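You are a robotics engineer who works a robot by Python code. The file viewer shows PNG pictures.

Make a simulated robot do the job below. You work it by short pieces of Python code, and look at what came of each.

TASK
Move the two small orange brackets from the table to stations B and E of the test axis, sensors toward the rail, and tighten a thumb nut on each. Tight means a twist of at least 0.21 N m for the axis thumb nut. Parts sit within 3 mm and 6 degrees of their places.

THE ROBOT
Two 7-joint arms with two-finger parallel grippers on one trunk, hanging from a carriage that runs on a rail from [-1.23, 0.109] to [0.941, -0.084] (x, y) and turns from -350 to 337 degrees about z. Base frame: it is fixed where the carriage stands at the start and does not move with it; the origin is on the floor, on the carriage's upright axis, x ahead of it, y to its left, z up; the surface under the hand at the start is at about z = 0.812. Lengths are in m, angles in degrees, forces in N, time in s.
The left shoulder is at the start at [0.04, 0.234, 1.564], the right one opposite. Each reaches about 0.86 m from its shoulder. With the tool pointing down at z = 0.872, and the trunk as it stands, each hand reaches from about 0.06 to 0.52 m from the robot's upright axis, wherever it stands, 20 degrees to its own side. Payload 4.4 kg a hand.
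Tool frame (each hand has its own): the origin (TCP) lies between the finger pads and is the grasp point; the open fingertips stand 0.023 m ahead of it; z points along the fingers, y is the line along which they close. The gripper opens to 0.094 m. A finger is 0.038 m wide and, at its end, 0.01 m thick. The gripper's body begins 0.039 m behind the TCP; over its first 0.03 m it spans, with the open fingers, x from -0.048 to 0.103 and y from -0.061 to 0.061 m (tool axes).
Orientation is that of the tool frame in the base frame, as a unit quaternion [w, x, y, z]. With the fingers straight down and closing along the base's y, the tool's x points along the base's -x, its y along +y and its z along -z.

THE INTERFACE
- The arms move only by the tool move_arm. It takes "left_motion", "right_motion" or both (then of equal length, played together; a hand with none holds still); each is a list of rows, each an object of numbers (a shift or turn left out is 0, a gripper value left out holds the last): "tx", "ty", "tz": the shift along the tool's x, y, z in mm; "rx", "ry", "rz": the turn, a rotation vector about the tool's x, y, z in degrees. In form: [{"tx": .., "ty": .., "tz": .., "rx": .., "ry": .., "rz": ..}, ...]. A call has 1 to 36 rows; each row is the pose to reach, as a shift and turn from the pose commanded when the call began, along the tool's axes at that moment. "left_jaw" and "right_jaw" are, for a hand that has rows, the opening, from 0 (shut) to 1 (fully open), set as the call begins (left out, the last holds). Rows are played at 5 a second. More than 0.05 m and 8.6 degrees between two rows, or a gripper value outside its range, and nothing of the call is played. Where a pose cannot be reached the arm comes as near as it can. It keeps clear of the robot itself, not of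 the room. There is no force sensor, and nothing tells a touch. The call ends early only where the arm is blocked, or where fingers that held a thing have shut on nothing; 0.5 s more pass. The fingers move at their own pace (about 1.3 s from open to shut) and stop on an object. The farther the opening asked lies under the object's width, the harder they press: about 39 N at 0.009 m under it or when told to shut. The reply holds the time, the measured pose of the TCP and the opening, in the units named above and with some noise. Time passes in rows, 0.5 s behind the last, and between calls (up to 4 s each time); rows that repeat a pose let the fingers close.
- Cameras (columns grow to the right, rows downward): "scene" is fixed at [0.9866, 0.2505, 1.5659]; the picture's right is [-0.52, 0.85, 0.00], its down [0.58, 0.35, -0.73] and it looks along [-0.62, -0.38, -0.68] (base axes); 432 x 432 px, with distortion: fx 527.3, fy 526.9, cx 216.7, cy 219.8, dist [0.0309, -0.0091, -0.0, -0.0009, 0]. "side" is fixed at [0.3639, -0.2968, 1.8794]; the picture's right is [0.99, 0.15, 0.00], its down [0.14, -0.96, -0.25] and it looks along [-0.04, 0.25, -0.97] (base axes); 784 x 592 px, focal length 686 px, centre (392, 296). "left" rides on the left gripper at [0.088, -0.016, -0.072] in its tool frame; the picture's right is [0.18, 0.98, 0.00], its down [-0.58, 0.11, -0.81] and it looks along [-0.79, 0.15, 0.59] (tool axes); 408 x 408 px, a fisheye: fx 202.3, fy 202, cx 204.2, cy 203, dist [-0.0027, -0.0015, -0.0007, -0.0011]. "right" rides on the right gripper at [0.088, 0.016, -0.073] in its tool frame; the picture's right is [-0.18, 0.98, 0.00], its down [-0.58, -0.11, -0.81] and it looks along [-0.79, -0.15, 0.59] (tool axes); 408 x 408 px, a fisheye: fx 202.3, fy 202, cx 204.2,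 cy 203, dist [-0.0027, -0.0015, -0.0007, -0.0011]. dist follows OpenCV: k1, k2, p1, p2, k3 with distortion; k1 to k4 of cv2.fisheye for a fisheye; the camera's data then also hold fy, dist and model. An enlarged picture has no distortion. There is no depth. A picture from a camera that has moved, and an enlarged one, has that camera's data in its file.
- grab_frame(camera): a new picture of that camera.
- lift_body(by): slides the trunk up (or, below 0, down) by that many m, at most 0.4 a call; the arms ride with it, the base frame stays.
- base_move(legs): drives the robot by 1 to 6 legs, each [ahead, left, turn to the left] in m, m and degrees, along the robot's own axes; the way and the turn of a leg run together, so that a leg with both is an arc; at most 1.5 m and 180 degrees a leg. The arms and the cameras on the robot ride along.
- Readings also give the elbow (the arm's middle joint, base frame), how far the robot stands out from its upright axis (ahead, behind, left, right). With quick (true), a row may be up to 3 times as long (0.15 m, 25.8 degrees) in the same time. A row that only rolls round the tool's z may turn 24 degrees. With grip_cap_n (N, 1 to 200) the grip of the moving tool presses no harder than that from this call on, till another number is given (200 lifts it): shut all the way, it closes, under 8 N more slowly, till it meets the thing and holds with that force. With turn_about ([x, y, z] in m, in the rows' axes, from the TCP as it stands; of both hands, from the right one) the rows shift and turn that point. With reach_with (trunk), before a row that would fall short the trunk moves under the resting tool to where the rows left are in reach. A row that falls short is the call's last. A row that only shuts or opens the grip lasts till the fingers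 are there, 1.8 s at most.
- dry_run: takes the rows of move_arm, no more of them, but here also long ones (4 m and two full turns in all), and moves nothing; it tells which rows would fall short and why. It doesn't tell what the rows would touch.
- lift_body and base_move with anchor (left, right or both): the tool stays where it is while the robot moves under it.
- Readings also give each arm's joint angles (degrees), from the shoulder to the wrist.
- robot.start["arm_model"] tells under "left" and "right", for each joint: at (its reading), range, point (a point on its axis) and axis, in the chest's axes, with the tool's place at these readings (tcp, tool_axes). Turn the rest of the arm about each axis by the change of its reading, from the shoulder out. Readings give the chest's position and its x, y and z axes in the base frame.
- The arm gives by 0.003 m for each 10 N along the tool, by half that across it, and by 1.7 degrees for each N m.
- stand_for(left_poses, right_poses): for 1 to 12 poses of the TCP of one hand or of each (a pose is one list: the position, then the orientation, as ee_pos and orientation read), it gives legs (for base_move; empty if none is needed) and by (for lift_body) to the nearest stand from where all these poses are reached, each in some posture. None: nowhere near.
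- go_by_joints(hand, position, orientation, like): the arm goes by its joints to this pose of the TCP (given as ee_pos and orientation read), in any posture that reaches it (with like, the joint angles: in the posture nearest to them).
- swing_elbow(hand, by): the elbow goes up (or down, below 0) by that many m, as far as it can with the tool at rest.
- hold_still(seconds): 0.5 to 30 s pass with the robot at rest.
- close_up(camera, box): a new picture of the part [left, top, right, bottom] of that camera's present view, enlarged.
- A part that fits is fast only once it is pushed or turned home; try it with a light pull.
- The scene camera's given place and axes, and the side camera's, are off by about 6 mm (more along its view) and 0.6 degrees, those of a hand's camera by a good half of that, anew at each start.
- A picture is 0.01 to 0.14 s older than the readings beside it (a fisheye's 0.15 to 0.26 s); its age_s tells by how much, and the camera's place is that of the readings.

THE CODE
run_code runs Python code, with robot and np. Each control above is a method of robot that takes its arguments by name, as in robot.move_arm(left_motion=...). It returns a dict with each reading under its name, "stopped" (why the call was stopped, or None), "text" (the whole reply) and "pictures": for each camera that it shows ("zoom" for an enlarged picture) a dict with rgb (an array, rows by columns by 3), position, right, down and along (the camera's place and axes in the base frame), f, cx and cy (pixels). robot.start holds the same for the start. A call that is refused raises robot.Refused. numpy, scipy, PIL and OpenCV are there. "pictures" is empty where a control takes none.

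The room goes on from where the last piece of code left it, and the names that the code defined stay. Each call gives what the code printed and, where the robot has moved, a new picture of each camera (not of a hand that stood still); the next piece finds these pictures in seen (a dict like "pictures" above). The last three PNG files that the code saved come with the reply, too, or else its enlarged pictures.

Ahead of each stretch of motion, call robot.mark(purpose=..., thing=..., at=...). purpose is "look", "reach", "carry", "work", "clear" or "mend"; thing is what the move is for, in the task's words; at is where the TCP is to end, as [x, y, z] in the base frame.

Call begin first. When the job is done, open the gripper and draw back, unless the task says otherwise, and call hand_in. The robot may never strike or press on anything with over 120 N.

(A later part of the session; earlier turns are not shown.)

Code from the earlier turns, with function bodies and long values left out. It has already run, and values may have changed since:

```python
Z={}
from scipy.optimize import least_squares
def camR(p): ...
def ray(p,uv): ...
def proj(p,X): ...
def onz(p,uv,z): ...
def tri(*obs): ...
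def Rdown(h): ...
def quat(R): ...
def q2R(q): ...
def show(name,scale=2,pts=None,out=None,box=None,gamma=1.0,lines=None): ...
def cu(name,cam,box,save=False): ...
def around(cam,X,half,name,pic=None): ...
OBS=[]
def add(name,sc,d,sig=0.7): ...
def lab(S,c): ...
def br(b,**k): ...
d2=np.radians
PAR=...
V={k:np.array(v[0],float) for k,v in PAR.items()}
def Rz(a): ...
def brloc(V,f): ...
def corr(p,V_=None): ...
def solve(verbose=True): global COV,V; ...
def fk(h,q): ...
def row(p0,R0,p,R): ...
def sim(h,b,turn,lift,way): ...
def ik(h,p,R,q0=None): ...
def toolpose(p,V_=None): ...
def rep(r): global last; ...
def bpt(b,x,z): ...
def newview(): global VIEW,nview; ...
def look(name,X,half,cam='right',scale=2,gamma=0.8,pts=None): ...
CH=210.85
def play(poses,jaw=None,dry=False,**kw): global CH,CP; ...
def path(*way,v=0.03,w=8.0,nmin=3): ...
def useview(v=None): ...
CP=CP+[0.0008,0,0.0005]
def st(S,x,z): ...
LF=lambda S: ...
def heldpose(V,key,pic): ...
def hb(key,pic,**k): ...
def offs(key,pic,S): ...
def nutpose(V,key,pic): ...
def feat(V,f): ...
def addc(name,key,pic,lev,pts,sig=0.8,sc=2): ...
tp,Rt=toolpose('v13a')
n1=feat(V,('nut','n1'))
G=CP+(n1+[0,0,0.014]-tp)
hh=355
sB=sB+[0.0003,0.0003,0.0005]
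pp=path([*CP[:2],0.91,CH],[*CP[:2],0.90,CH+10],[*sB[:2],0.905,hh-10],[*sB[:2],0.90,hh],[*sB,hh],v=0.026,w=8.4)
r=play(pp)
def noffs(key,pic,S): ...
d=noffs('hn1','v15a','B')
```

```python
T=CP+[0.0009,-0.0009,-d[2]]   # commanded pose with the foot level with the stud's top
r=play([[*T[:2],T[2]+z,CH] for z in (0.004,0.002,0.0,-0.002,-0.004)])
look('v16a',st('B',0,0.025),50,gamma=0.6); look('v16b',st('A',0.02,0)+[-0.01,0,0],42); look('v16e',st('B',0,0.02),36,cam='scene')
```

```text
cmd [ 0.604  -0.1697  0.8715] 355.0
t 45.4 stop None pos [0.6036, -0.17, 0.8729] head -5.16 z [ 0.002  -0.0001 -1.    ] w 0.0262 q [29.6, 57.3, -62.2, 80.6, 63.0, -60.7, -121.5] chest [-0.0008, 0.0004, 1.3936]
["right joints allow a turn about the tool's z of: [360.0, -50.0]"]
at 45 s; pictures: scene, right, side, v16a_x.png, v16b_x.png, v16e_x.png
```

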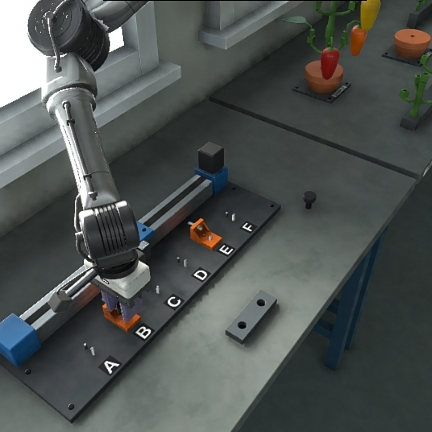

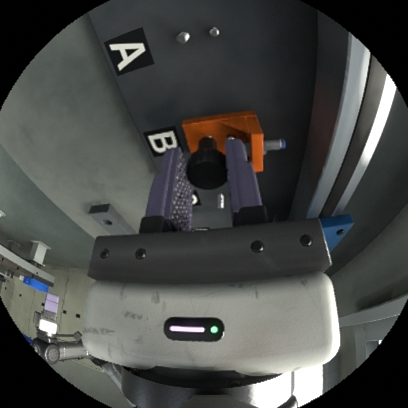

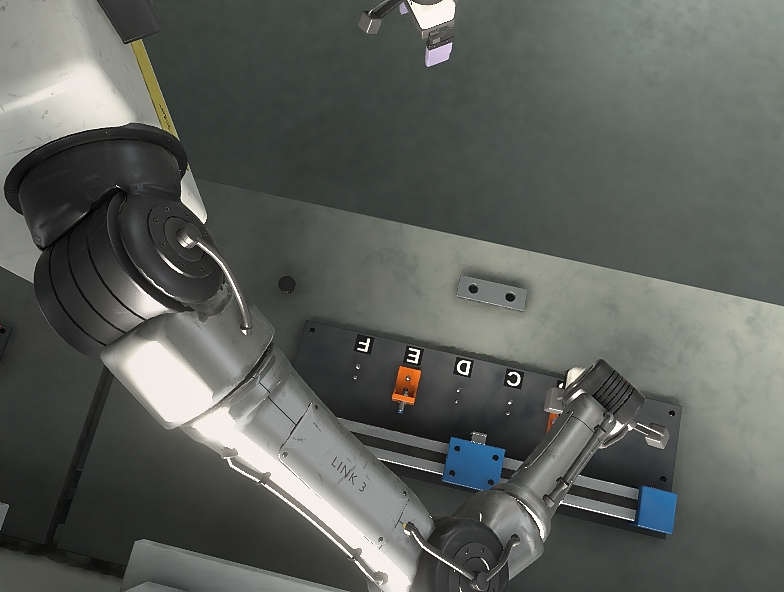

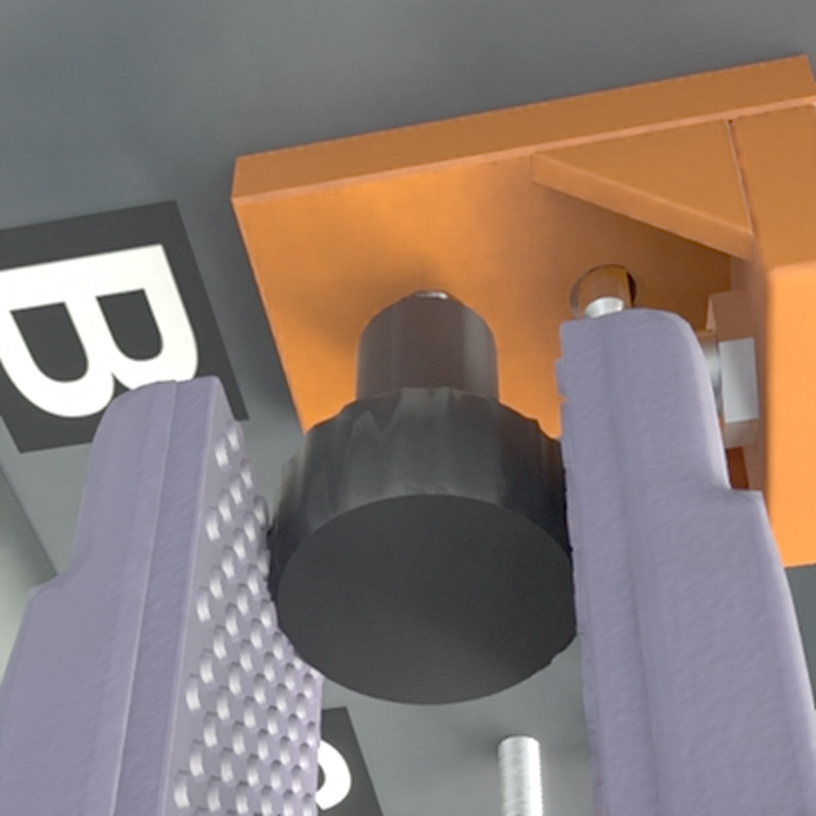

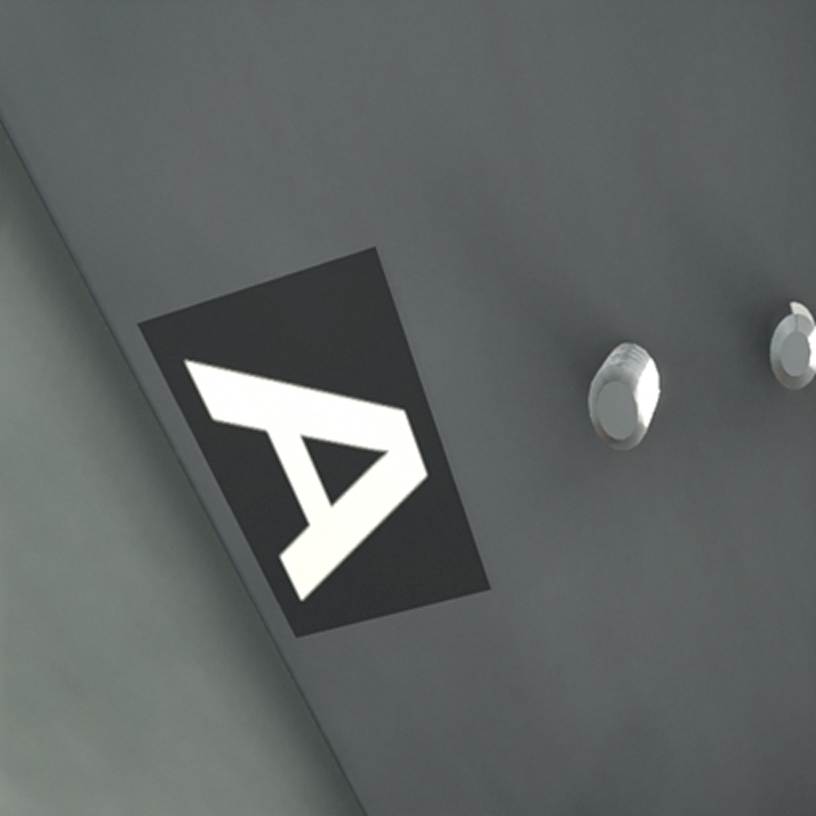

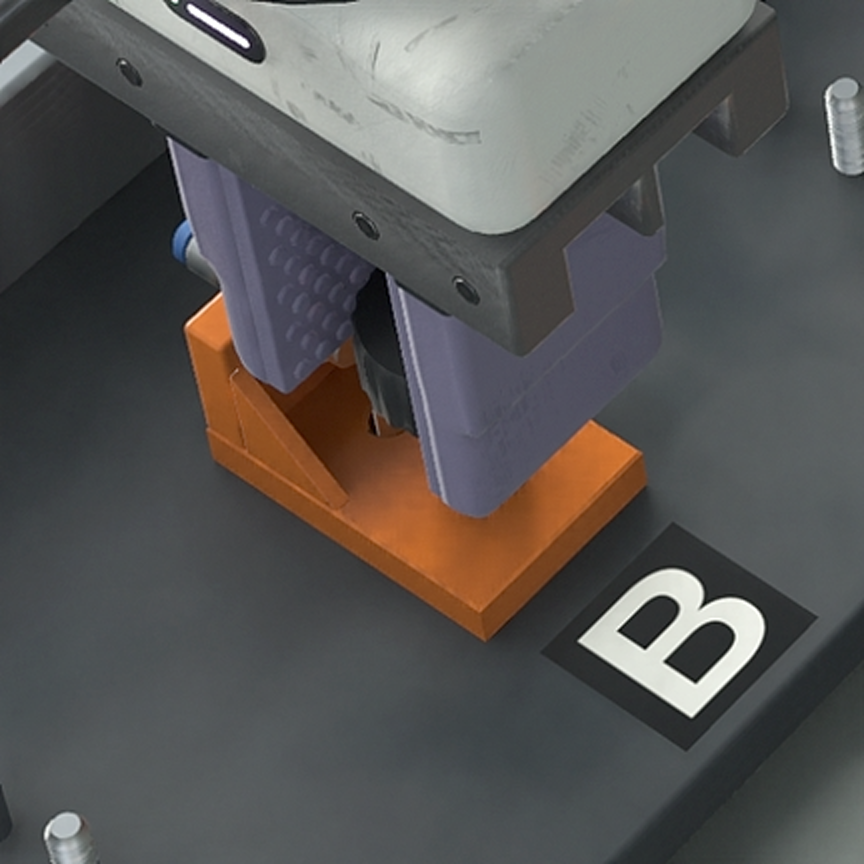

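```python
useview()
add('v16a',2,{**lab('B',[(20,452),None,(176,200),(248,419)]),**lab('C',[(None),None,(346,707),None])})
add('v16b',2,{**lab('A',[(297,638),(137,324),(376,246),(491,589)]),('stud','A'):(617,409),('pin','A'):(796,355)})
addc('v16a','hn1','v16a','top',[(428,494),(279,598),(428,703)])
solve(False); d=noffs('hn1','v16a','B')
for o in OBS[-13:]: print(o[0],o[1][:2],(proj(corr(o[0]),feat(V,o[1]))-o[2]).round(1),end='; ')
```

```text
nut in tool [-1.2269 -0.036  17.7419 -9.0919  1.8353] foot - stud top [ 0.3022 -0.0927 -4.4469] axis [-0.0126 -0.0006  0.9999] tcp [ 0.604  -0.1694  0.8707] tcp-stud [ 1.0825 -0.2443 43.2967] toolz [ 0.0034 -0.0005 -1.    ] cmd [ 0.604  -0.1697  0.8715]
v16a ('lab', 'B') [-0.1  0.4]; v16a ('lab', 'B') [-0.6 -0.1]; v16a ('lab', 'B') [ 0.5 -0. ]; v16a ('lab', 'C') [-0.  -0.4]; v16b ('lab', 'A') [-0.5 -0.5]; v16b ('lab', 'A') [0.5 0. ]; v16b ('lab', 'A') [-0.3  0.7]; v16b ('lab', 'A') [-0.2 -0.1]; v16b ('stud', 'A') [0.4 0.7]; v16b ('pin', 'A') [ 0.3 -0.9]; v16a ('circ', 'hn1') [0.  1.5]; v16a ('circ', 'hn1') [0.2 0. ]; v16a ('circ', 'hn1') [-0.  1.];
at 45 s; pictures: none, as the robot has not moved
```

```python
def axis_xy(off): return CP[:2]+Rdown(CH)[:2,0]*off
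def turnrows(ax,off,h1,z1,w=18,zfirst=None):
    n=3
    while True:
        s=np.minimum(1,np.minimum(np.arange(1,n+1),np.arange(n,0,-1))/2.5)
        if s.sum()*w>=abs(h1-CH): break
        n+=1
    u=np.cumsum(s)/s.sum(); out=[]
    for i,x in enumerate(u):
        h=CH+(h1-CH)*x; z0=CP[2] if zfirst is None else CP[2]+(zfirst-CP[2])*min(1,(i+1)/2)
        zb=CP[2] if zfirst is None else zfirst
        out.append([*(ax-Rdown(h)[:2,0]*off),z0+(z1-zb)*x,h])
    return out
axB=axis_xy(-0.00105)+[-0.0001,0.0001]; print(axB)
pp=turnrows(axB,-0.00105,55,CP[2]-0.0035,zfirst=CP[2]-0.0027); print(len(pp)); t=play(pp,dry=True); print(t)
robot.mark(purpose='work',thing='thumb nut at station B',at=[*map(float,pp[-1][:3])])
if 'every row' in t:
    r=play(pp); print(r['right_elbow'])
    look('v17a',st('B',0,0.025),50,gamma=0.6); look('v17b',st('B',0.037,0),42); look('v17e',st('B',0,0.02),36,cam='scene',gamma=0.6)
```

```text
[ 0.6029 -0.1695]
19
every row is in reach
cmd [ 0.6035 -0.1687  0.868 ] 55.0
t 49.6 stop None pos [0.6034, -0.1672, 0.8709] head 54.92 z [ 0.0018  0.0009 -1.    ] w 0.0262 q [7.2, 35.8, -9.8, 80.7, 36.6, -83.9, 158.2] chest [-0.0002, 0.0001, 1.3931]
["right joints allow a turn about the tool's z of: [90.0, -350.0]"]
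[0.3235, -0.3279, 1.0899]
at 50 s; pictures: scene, right, side, v17a_x.png, v17b_x.png, v17e_x.png
```

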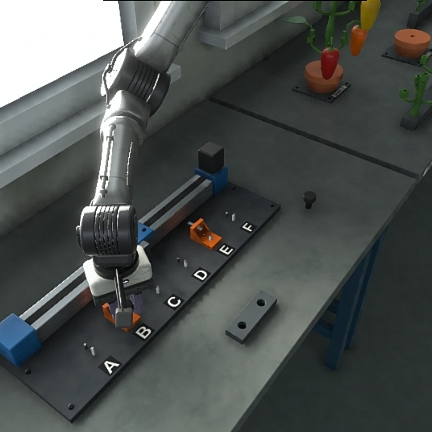

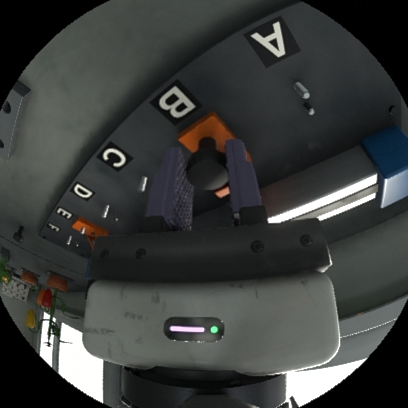

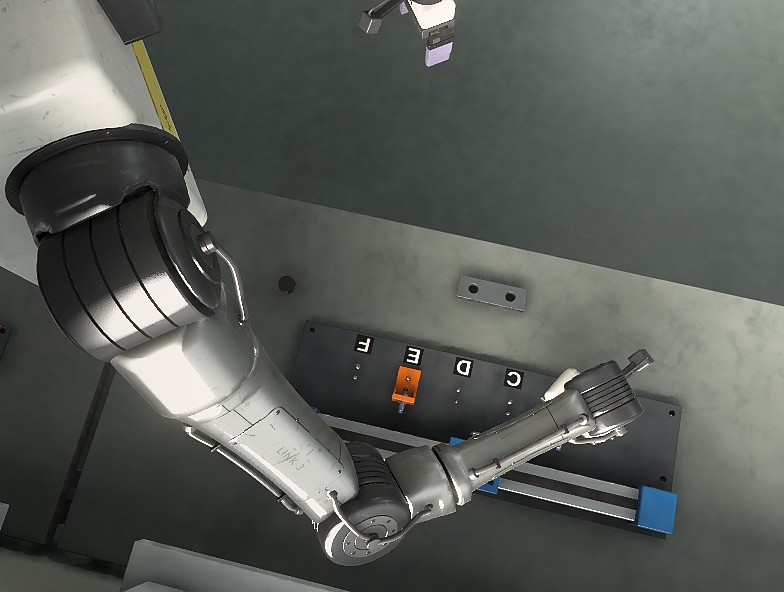

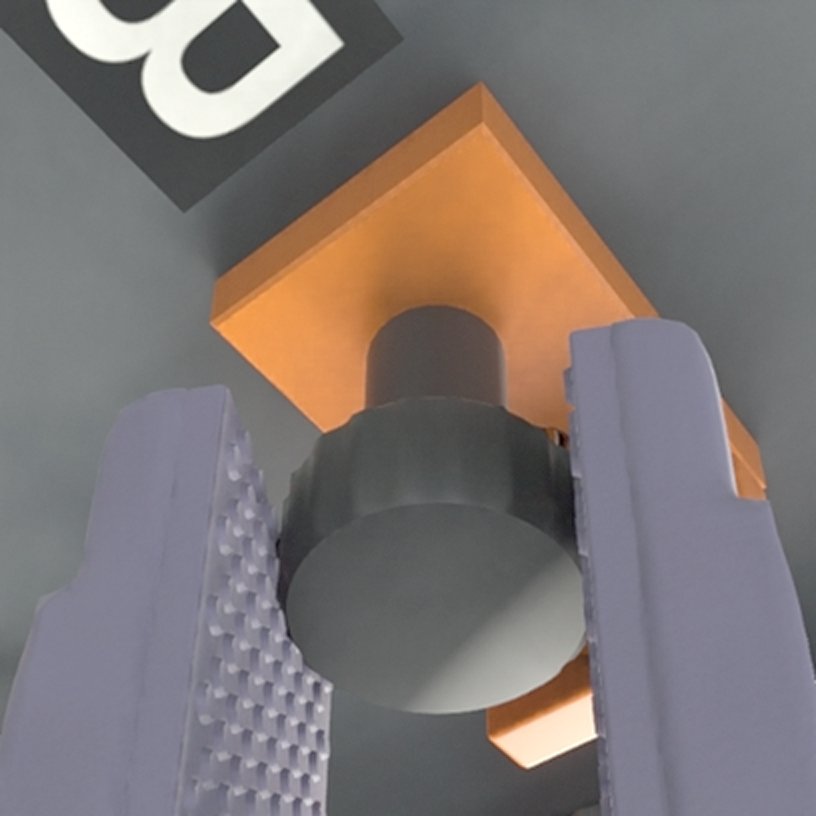

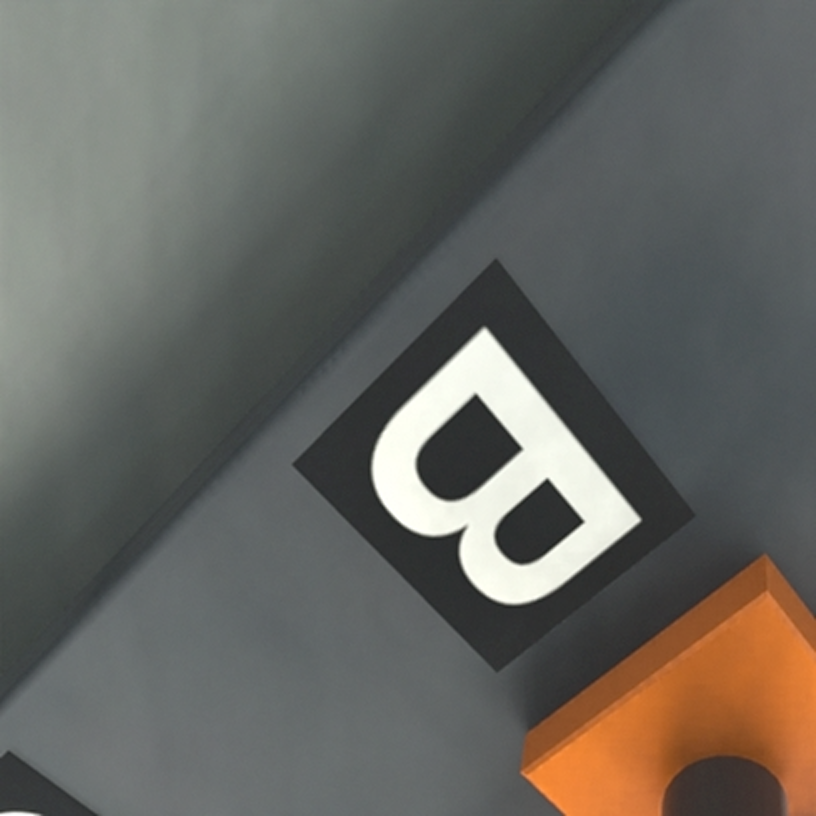

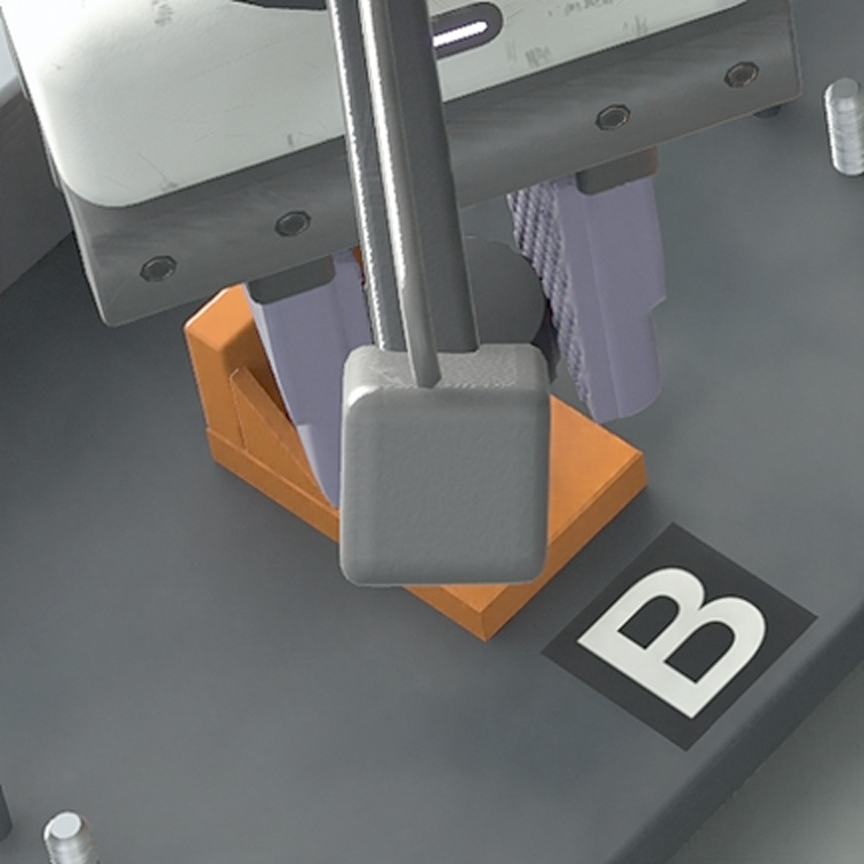

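```python
from scipy.ndimage import map_coordinates, gaussian_filter
def around(cam,X,half,name,pic=None):
    p=pic or robot.grab_frame(camera=cam)['pictures'][cam]
    u,v=proj(p,X); H,W=p['rgb'].shape[:2]; hv=half*H/W
    return cu(name,cam,[max(0,round(u-half)),max(0,round(v-hv)),min(W,round(u+half)),min(H,round(v+hv))])
def autopose(stations,names=None,verbose=True):
    if names is None:
        full=robot.grab_frame(camera='right')['pictures']['right']; names=[]
        for S in stations:
            uv=proj(full,np.array(LF(S)[:4])); c=uv.mean(0)
            if np.hypot(*(c-204))>190: continue
            n=VIEW+S; around('right',st(S,0.037,0),max(20,np.abs(uv-c).max()+6),n,full)['view']=VIEW; names.append((n,S))
    view=Z[names[0][0]]['view']; W=dict(V); W[view]=np.array(V.get(view,np.zeros(6)))
    G_={n:gaussian_filter(Z[n]['rgb'].astype(float).mean(2),1.0) for n,_ in names}
    for rng in (18,8,3):
        E=[]
        for n,S in names:
            c=[feat(V,('lab',S,a,b)) for a,b in[(-1,1),(1,1),(1,-1),(-1,-1)]]; p=corr(n,W); cc=proj(p,np.mean(c,0))
            for i in range(4):
                X=c[i]+(c[(i+1)%4]-c[i])*np.linspace(.1,.9,14)[:,None]; uv=proj(p,X); t=uv[-1]-uv[0]; nn=np.array([-t[1],t[0]])/np.linalg.norm(t)
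                if nn@(uv[0]-cc)<0: nn=-nn
                s=np.arange(-rng,rng+.01,.25)
                for x,q in zip(X,uv):
                    L=q+s[:,None]*nn-0.5
                    if L.min()<1 or L.max()>406: continue
                    g=map_coordinates(G_[n],[L[:,1],L[:,0]],order=1); dg=gaussian_filter(np.gradient(g),2)
                    from scipy.ndimage import maximum_filter1d
                    dg[maximum_filter1d(g,25)>165]=0
                    k=dg.argmax()
                    if dg[k]>0.5 and 0<k<len(s)-1: E.append((n,x,q+s[k]*nn,nn))
        grp={n:[np.array([e[j] for e in E if e[0]==n]) for j in(1,2,3)] for n in {e[0] for e in E}}
        def res(x):
            W[view]=x
            return np.concatenate([((np.atleast_2d(proj(corr(n,W),g[0]))-g[1])*g[2]).sum(1) for n,g in grp.items()]+[x/([.0015]*3+[d2(.2)]*3)])
        r=least_squares(res,W[view],x_scale=.001,loss='cauchy' if rng<18 else 'soft_l1',f_scale=1.0); W[view]=r.x
    tp,Rt=toolpose(names[0][0],W); hd=np.degrees(np.arctan2(Rt[1,0],Rt[0,0]))%360
    if view not in PAR: V[view]=W[view]
    if verbose: print(view,'tcp',(tp*1000).round(2),'head %.3f'%hd,'z',Rt[:,2],{n:len(g[0]) for n,g in grp.items()},'med %.2f'%np.median(abs(r.fun[:-6])))
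    return tp,Rt,hd
autopose(None,[('v15a','B'),('v15b','A'),('v15a','C')]); autopose(None,[('v16a','B'),('v16b','A'),('v16a','C')])
autopose('ABCD'); autopose('AB'); autopose('BC')
def nutpic(name):
    p=cu(name,'right',[172,128,242,198]); p['view']=VIEW; show(name,2,gamma=0.55); return p
nutpic('n17');
```

```text
right20 tcp [ 602.7  -168.09  881.35] head 354.993 z [ 0.003 -0.003 -1.   ] {'v15a': 56, 'v15b': 56} med 0.07
right21 tcp [ 603.98 -169.16  870.61] head 354.983 z [ 0.0029 -0.0029 -1.    ] {'v16b': 56, 'v16a': 53} med 0.21
right22 tcp [ 603.32 -169.01  869.3 ] head 57.554 z [ 0.0028  0.0143 -0.9999] {'right22D': 54, 'right22C': 56, 'right22B': 56, 'right22A': 56} med 0.23
right22 tcp [ 603.11 -168.55  869.33] head 57.607 z [ 0.0056  0.006  -1.    ] {'right22B': 56, 'right22A': 56} med 0.24
right22 tcp [ 603.28 -168.67  868.99] head 57.493 z [-0.0008  0.0068 -1.    ] {'right22C': 52, 'right22B': 56} med 0.20
at 50 s; pictures: n17_x.png
```

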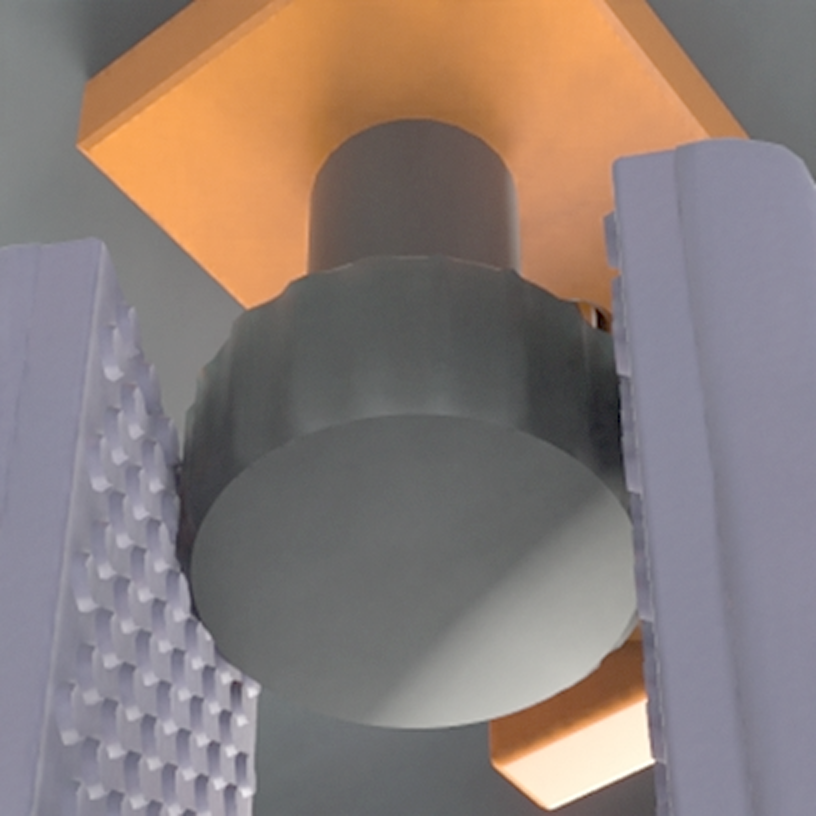

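```python
axB=np.array([0.6030,-0.1695])
def unwind(ax,h,z):
    pp=[[*CP,CH]]+turnrows(ax,0,h,z,w=22,zfirst=z); t=play(pp,dry=True); assert 'every row' in t,t
    r=play(pp,jaw=0.38); print(r['right_elbow']); return r
def stroke(ax,h,dz,w=20):
    pp=[[*CP,CH]]+turnrows(ax,0,h+2.5,CP[2]-dz,w=w); pp+=[[*pp[-1][:3],h+0.5],[*pp[-1][:3],h]]
    t=play(pp,dry=True); assert 'every row' in t,t
    r=play(pp,jaw=0.0); print(r['right_elbow']); return r
robot.mark(purpose='work',thing='thumb nut at station B',at=[*map(float,axB),0.869])
r=unwind(axB,380,0.870); autopose('ABC'); nutpic('n18'); look('v18e',st('B',0,0.02),36,cam='scene',gamma=0.6)
```

```text
cmd [ 0.603  -0.1695  0.87  ] 380.0
t 54.2 stop None pos [0.6013, -0.1695, 0.87] head 20.15 z [ 0.0059  0.001  -1.    ] w 0.0364 q [31.1, 57.9, -65.3, 80.8, 63.6, -59.2, -145.7] chest [-0.0004, -0.0009, 1.3946]
["right joints allow a turn about the tool's z of: [360.0, -30.0]"]
[0.4204, -0.3733, 1.2091]
right23 tcp [ 602.32 -170.34  868.63] head 20.145 z [ 0.0011 -0.001  -1.    ] {'right23A': 56, 'right23C': 17, 'right23B': 56} med 0.25
at 54 s; pictures: scene, right, side, n18_x.png, v18e_x.png
```

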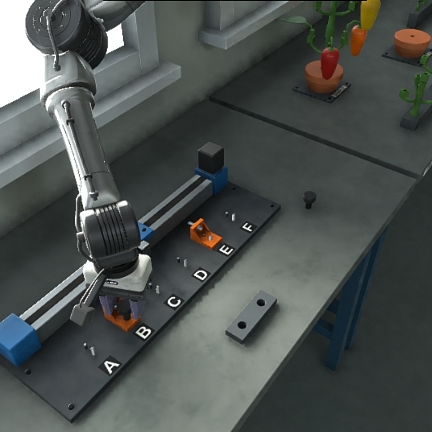

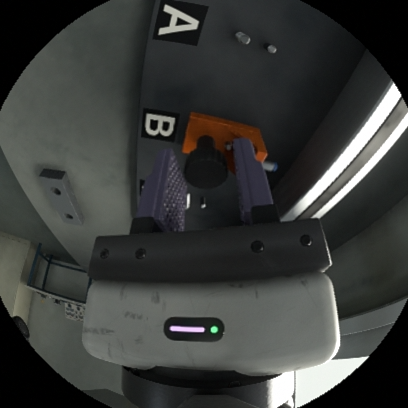

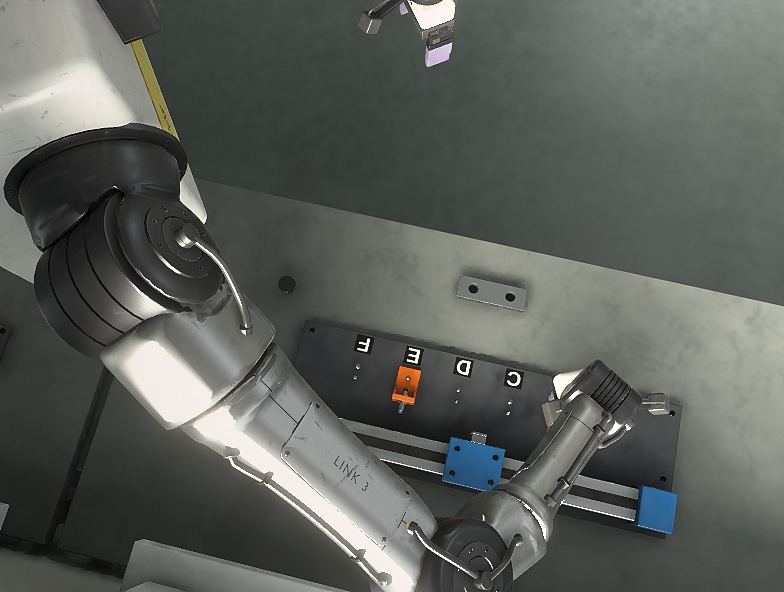

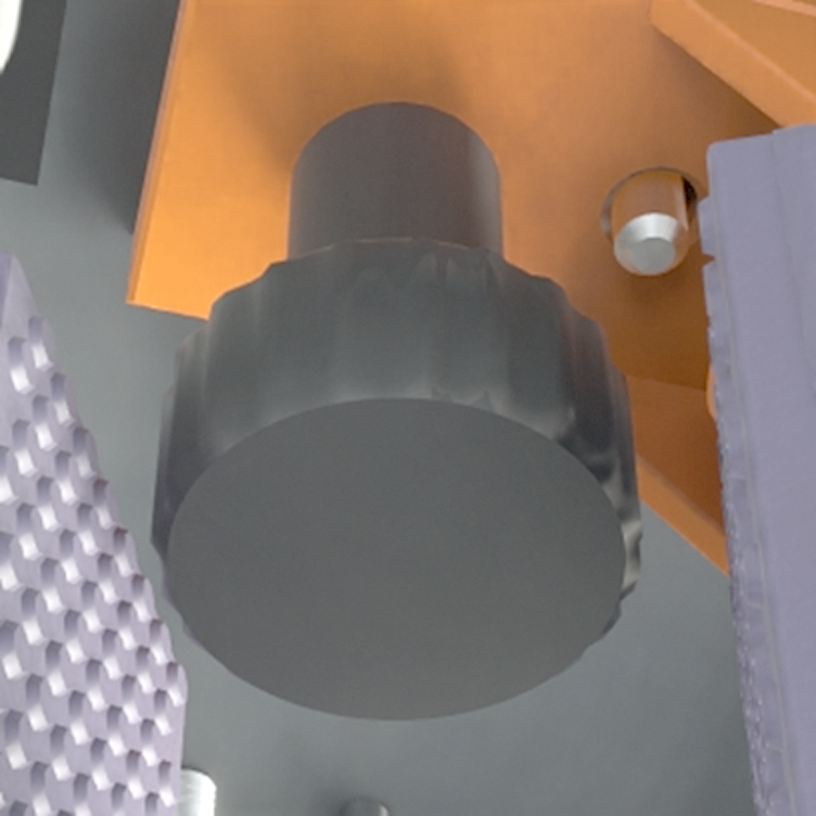

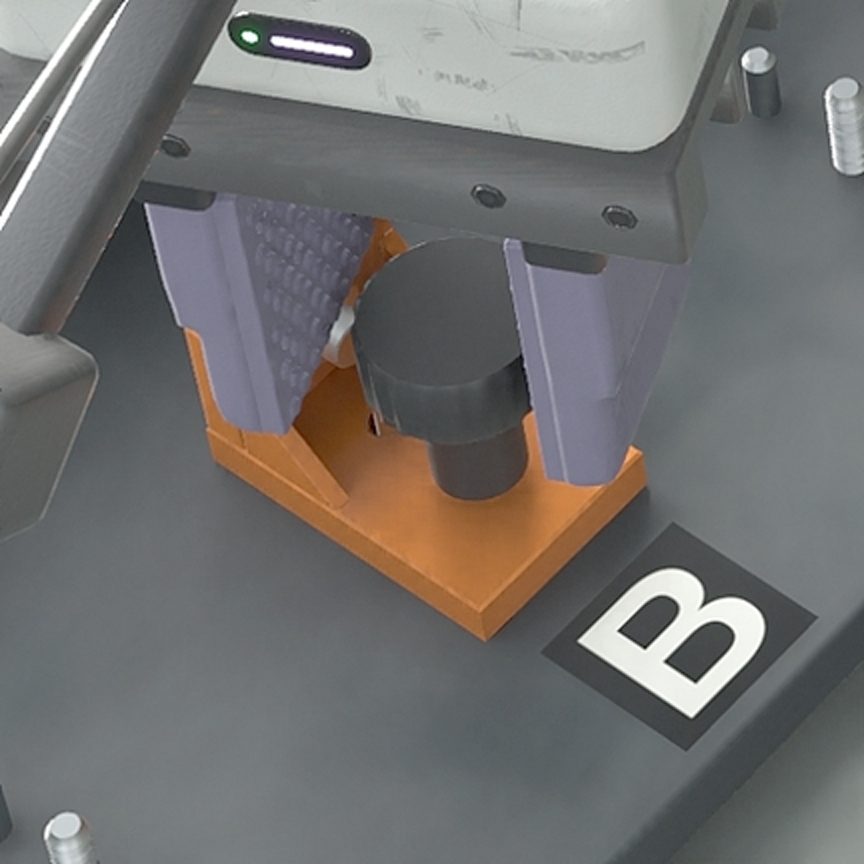

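```python
print(Z['n17']['age_s'],Z['n18']['age_s'])
def nutfit(S,obs,free=True):
    s=feat(V,('studb',S))
    def res(x):
        W=dict(V); W['tmp']=s+x; out=[]
        for name,lev,pts in obs:
            for uv in pts:
                uv=np.array(uv)/2; out+=list(proj(corr(name),feat(W,('circ','tmp',None,lev,name,uv)))-uv)
        return np.r_[out,x[:2]/(0.002 if free else 0.00002)]
    r=least_squares(res,[0,0,0.01],x_scale=.001); print('nut foot rel. stud base (mm)',r.x*1000,'rms',np.sqrt(np.mean(r.fun**2))); return r.x
o1=[('n18','top',[(395,397),(168,560),(624,560),(395,720)]),('n18','bot',[(397,101),(330,124),(463,124)])]
o2=[('v18e','top',[(460,386),(356,315),(460,238)]),('v18e','bot',[(480,499)])]
nutfit('B',o1+o2); nutfit('B',o1,False); nutfit('B',o2,False)
```

```text
0.172 0.191
nut foot rel. stud base (mm) [ 0.2152 -0.0045 11.1645] rms 0.5354110072075531
nut foot rel. stud base (mm) [ 0.0004 -0.0007 10.8704] rms 0.3529249890489534
nut foot rel. stud base (mm) [ 0.0012 -0.0011 11.4083] rms 0.46287577731257756
at 54 s; pictures: none, as the robot has not moved
```

```python
axB=np.array([0.6033,-0.1689])
r=stroke(axB,25,0.001); autopose('ABCD'); nutpic('n19')
```

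```text
cmd [ 0.6033 -0.1689  0.869 ] 25.0
t 59.7 stop None pos [0.6026, -0.1688, 0.8684] head 24.82 z [-0.0035 -0.0028 -1.    ] w 0.0259 q [7.6, 19.5, 11.7, 80.3, 17.2, -92.3, 171.8] chest [-0.0, 0.0001, 1.3936]
["right joints allow a turn about the tool's z of: [60.0, -360.0]"]
[0.2895, -0.2523, 1.048]
right24 tcp [ 602.47 -169.21  867.83] head 25.430 z [-0.0014 -0.0068 -1.    ] {'right24A': 54, 'right24B': 56, 'right24D': 29, 'right24C': 32} med 0.26
at 60 s; pictures: scene, right, side, n19_x.png
```

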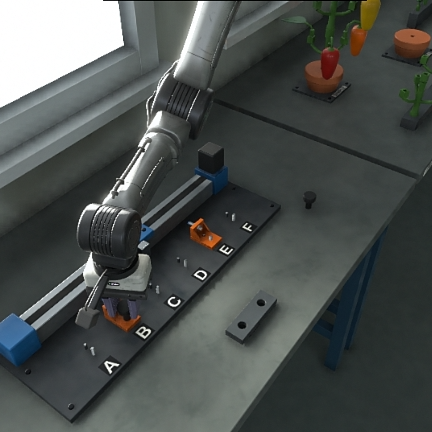

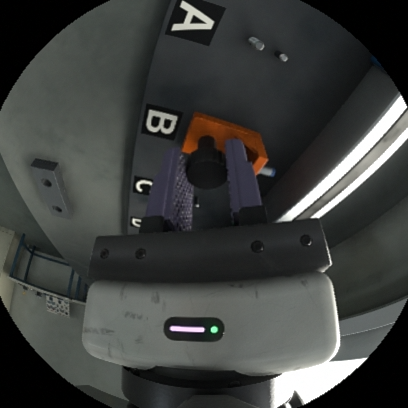

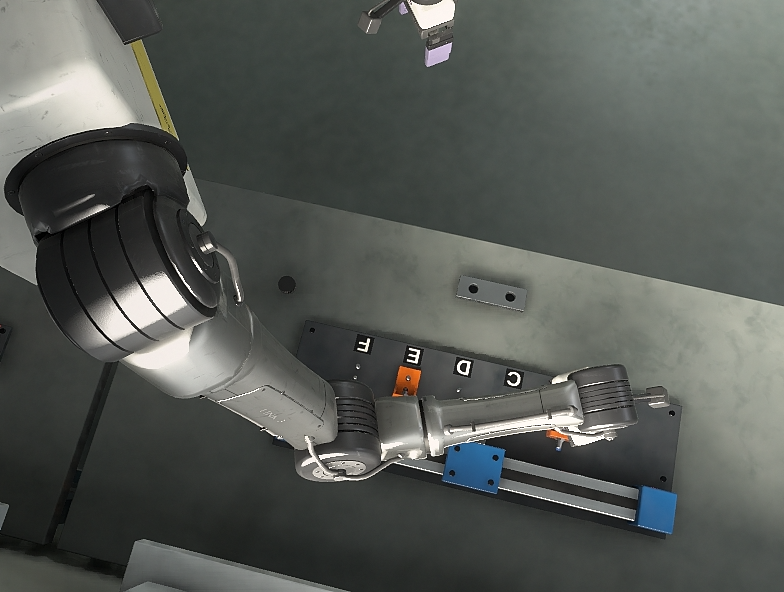

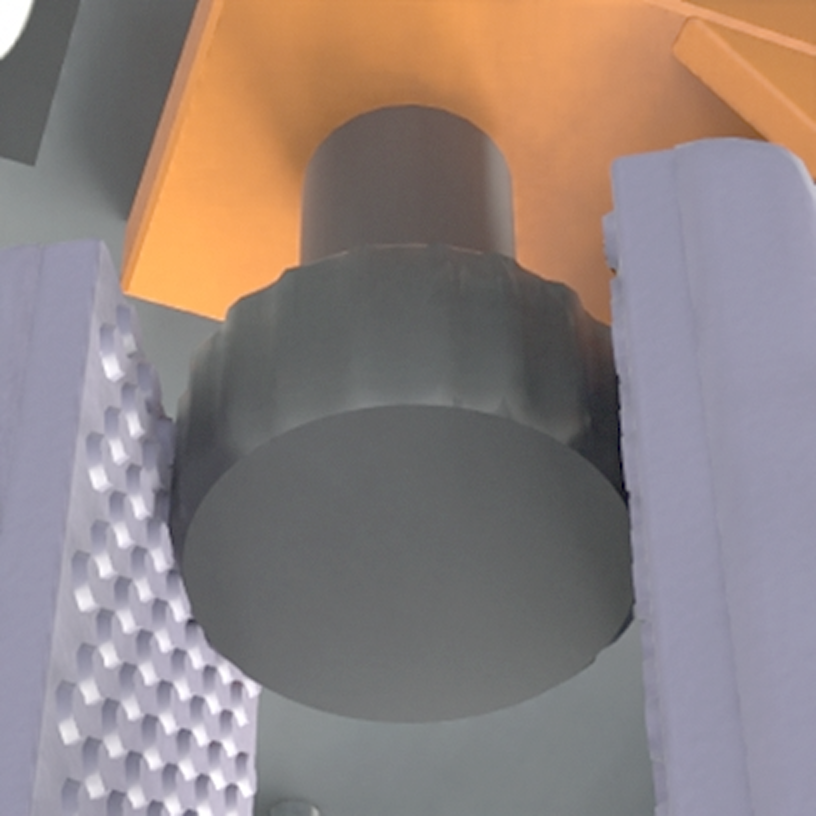

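```python
nutfit('B',[('n19','top',[(410,405),(183,565),(410,722)]),('n19','bot',[(409,105)])],False)
r=unwind(axB,390,0.870); autopose('ABC'); nutpic('n20'); look('v20e',st('B',0,0.02),36,cam='scene',gamma=0.6)
r=stroke(axB,35,0.001); autopose('ABCD'); nutpic('n21')
```

```text
nut foot rel. stud base (mm) [-0.0004  0.0048 10.1529] rms 0.4556445454103127
cmd [ 0.6033 -0.1689  0.87  ] 390.0
t 64.6 stop None pos [0.6029, -0.1694, 0.8688] head 30.13 z [-0.0004 -0.0063 -1.    ] w 0.0362 q [27.8, 56.6, -59.3, 80.4, 61.8, -62.1, -157.4] chest [0.0005, -0.0002, 1.3939]
["right joints allow a turn about the tool's z of: [360.0, -10.0]"]
[0.4125, -0.3755, 1.1989]
right25 tcp [ 602.69 -170.12  868.04] head 28.803 z [ 0.0016 -0.0078 -1.    ] {'right25A': 50, 'right25C': 24, 'right25B': 56} med 0.26
cmd [ 0.6033 -0.1689  0.869 ] 35.0
t 70.2 stop None pos [0.6029, -0.1701, 0.8683] head 34.69 z [ 0.0019  0.0006 -1.    ] w 0.0263 q [7.7, 18.4, 13.1, 80.3, 15.8, -92.2, 160.7] chest [0.0004, -0.0002, 1.3938]
["right joints allow a turn about the tool's z of: [70.0, -360.0]"]
[0.2842, -0.2461, 1.0472]
right26 tcp [ 602.74 -169.6   866.56] head 35.370 z [ 0.0029  0.0039 -1.    ] {'right26B': 56, 'right26C': 50, 'right26A': 53, 'right26D': 56} med 0.38
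at 70 s; pictures: scene, right, side, n20_x.png, v20e_x.png, n21_x.png
```

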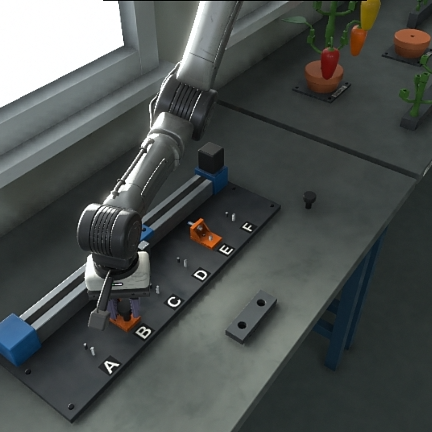

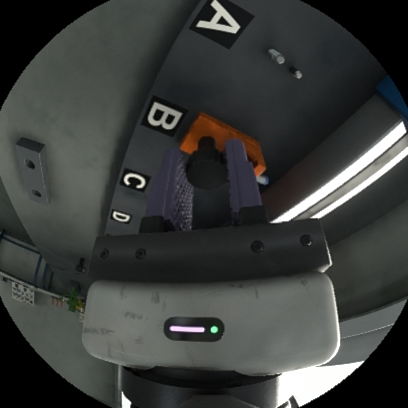

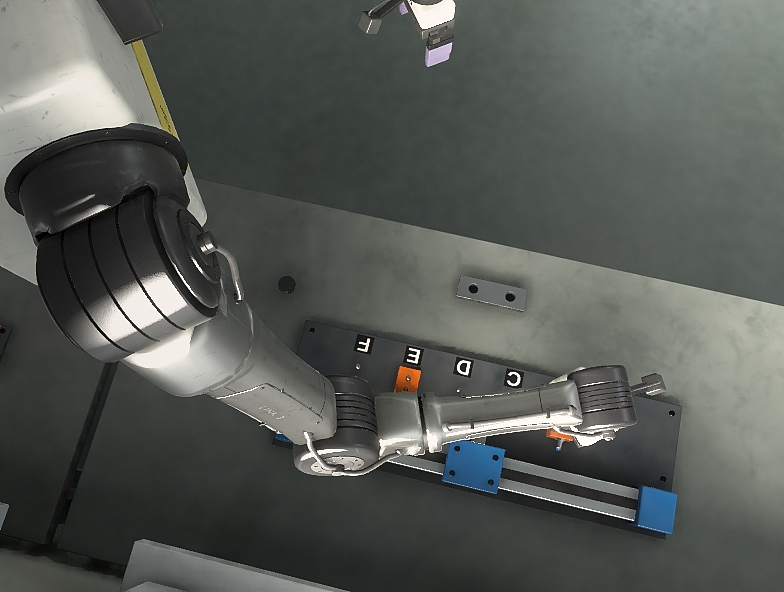

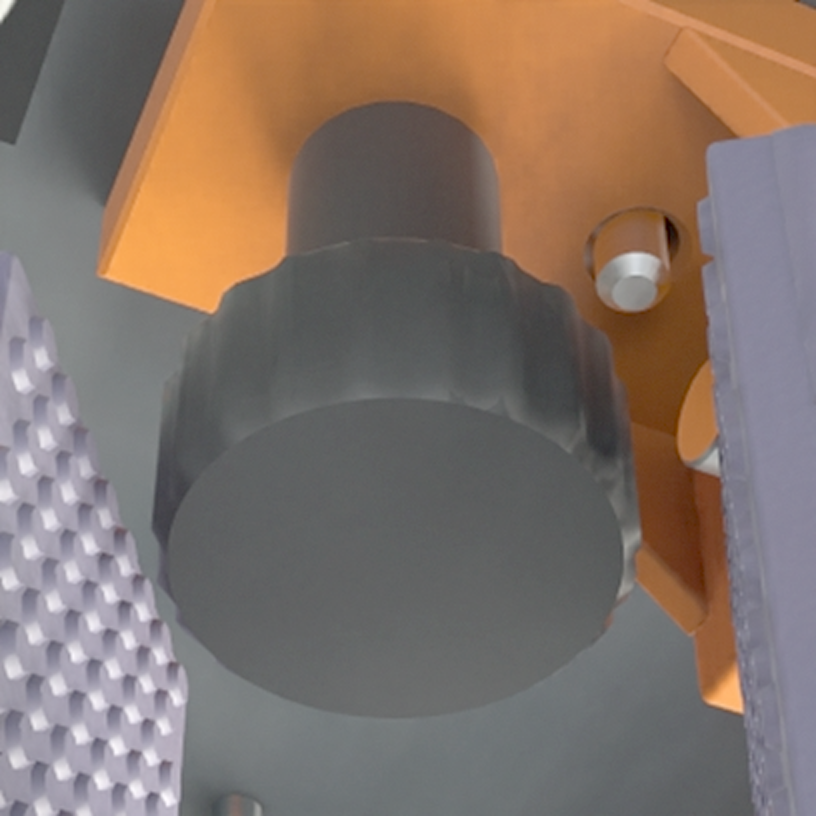

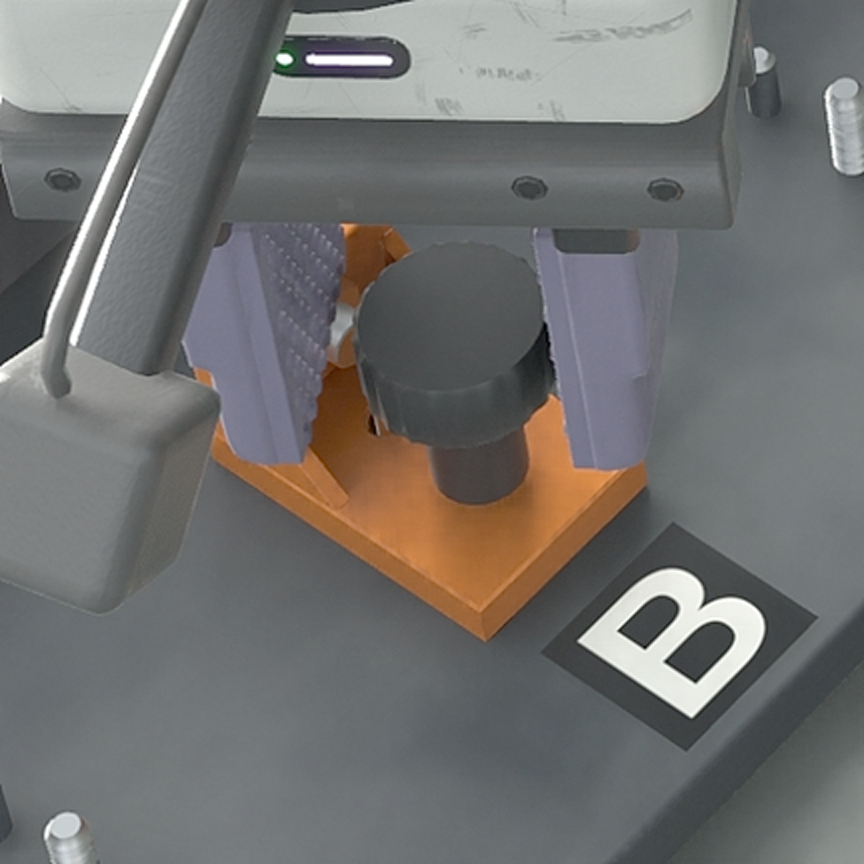

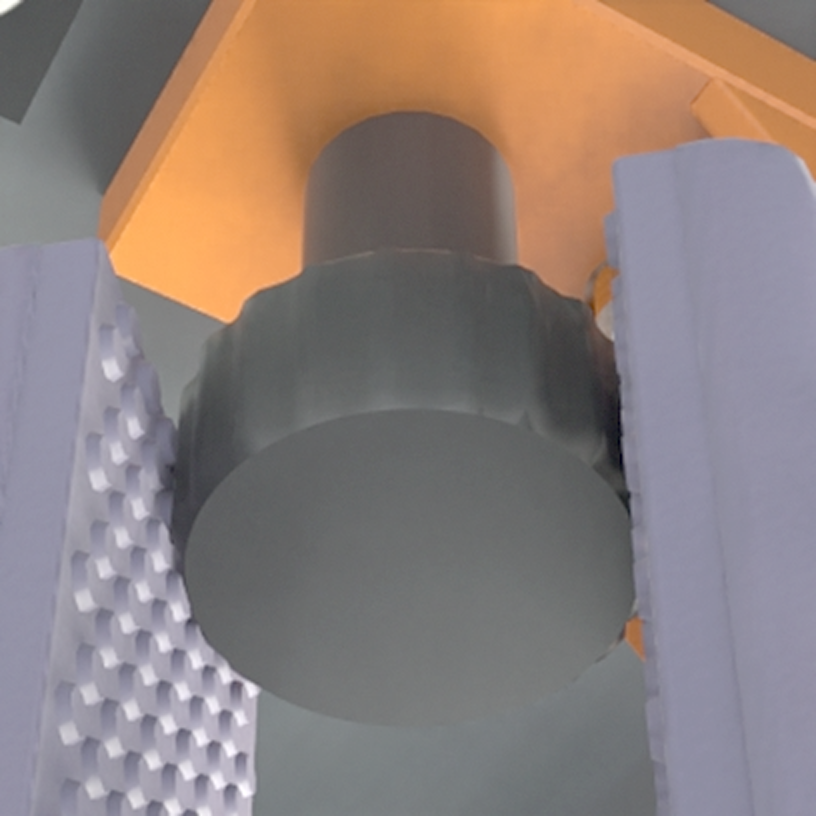

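```python
nutfit('B',[('n21','top',[(412,409),(186,568),(412,726)]),('n21','bot',[(411,111)])],False)
r=unwind(axB,390,0.8707); autopose('ABC'); nutpic('n22'); look('v22e',st('B',0,0.02),36,cam='scene',gamma=0.6)
r=stroke(axB,35,0.001); autopose('ABCD'); nutpic('n23')
```

```text
nut foot rel. stud base (mm) [ 0.0025 -0.0072  8.9412] rms 0.7744766513334773
cmd [ 0.6033 -0.1689  0.8707] 390.0
t 74.8 stop None pos [0.6021, -0.1697, 0.8697] head 30.02 z [ 0.0063 -0.0004 -1.    ] w 0.0363 q [26.9, 56.6, -58.0, 80.7, 61.3, -62.2, -157.5] chest [0.0005, -0.0003, 1.3935]
["right joints allow a turn about the tool's z of: [360.0, -10.0]"]
[0.4085, -0.3754, 1.1985]
right27 tcp [ 603.14 -169.63  868.86] head 29.057 z [ 0.005  -0.0011 -1.    ] {'right27B': 56, 'right27C': 26, 'right27A': 52} med 0.26
cmd [ 0.6033 -0.1689  0.8697] 35.0
t 80.6 stop None pos [0.6024, -0.1696, 0.8687] head 35.02 z [-0.0038 -0.0012 -1.    ] w 0.026 q [8.3, 16.2, 16.0, 80.4, 13.0, -93.1, 157.9] chest [0.0001, 0.0013, 1.3924]
["right joints allow a turn about the tool's z of: [70.0, -360.0]"]
[0.2805, -0.2362, 1.0433]
right28 tcp [ 602.65 -169.68  867.71] head 35.386 z [-0.0007  0.0039 -1.    ] {'right28C': 45, 'right28A': 52, 'right28D': 56, 'right28B': 56} med 0.37
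at 81 s; pictures: scene, side, n22_x.png, v22e_x.png, n23_x.png
```

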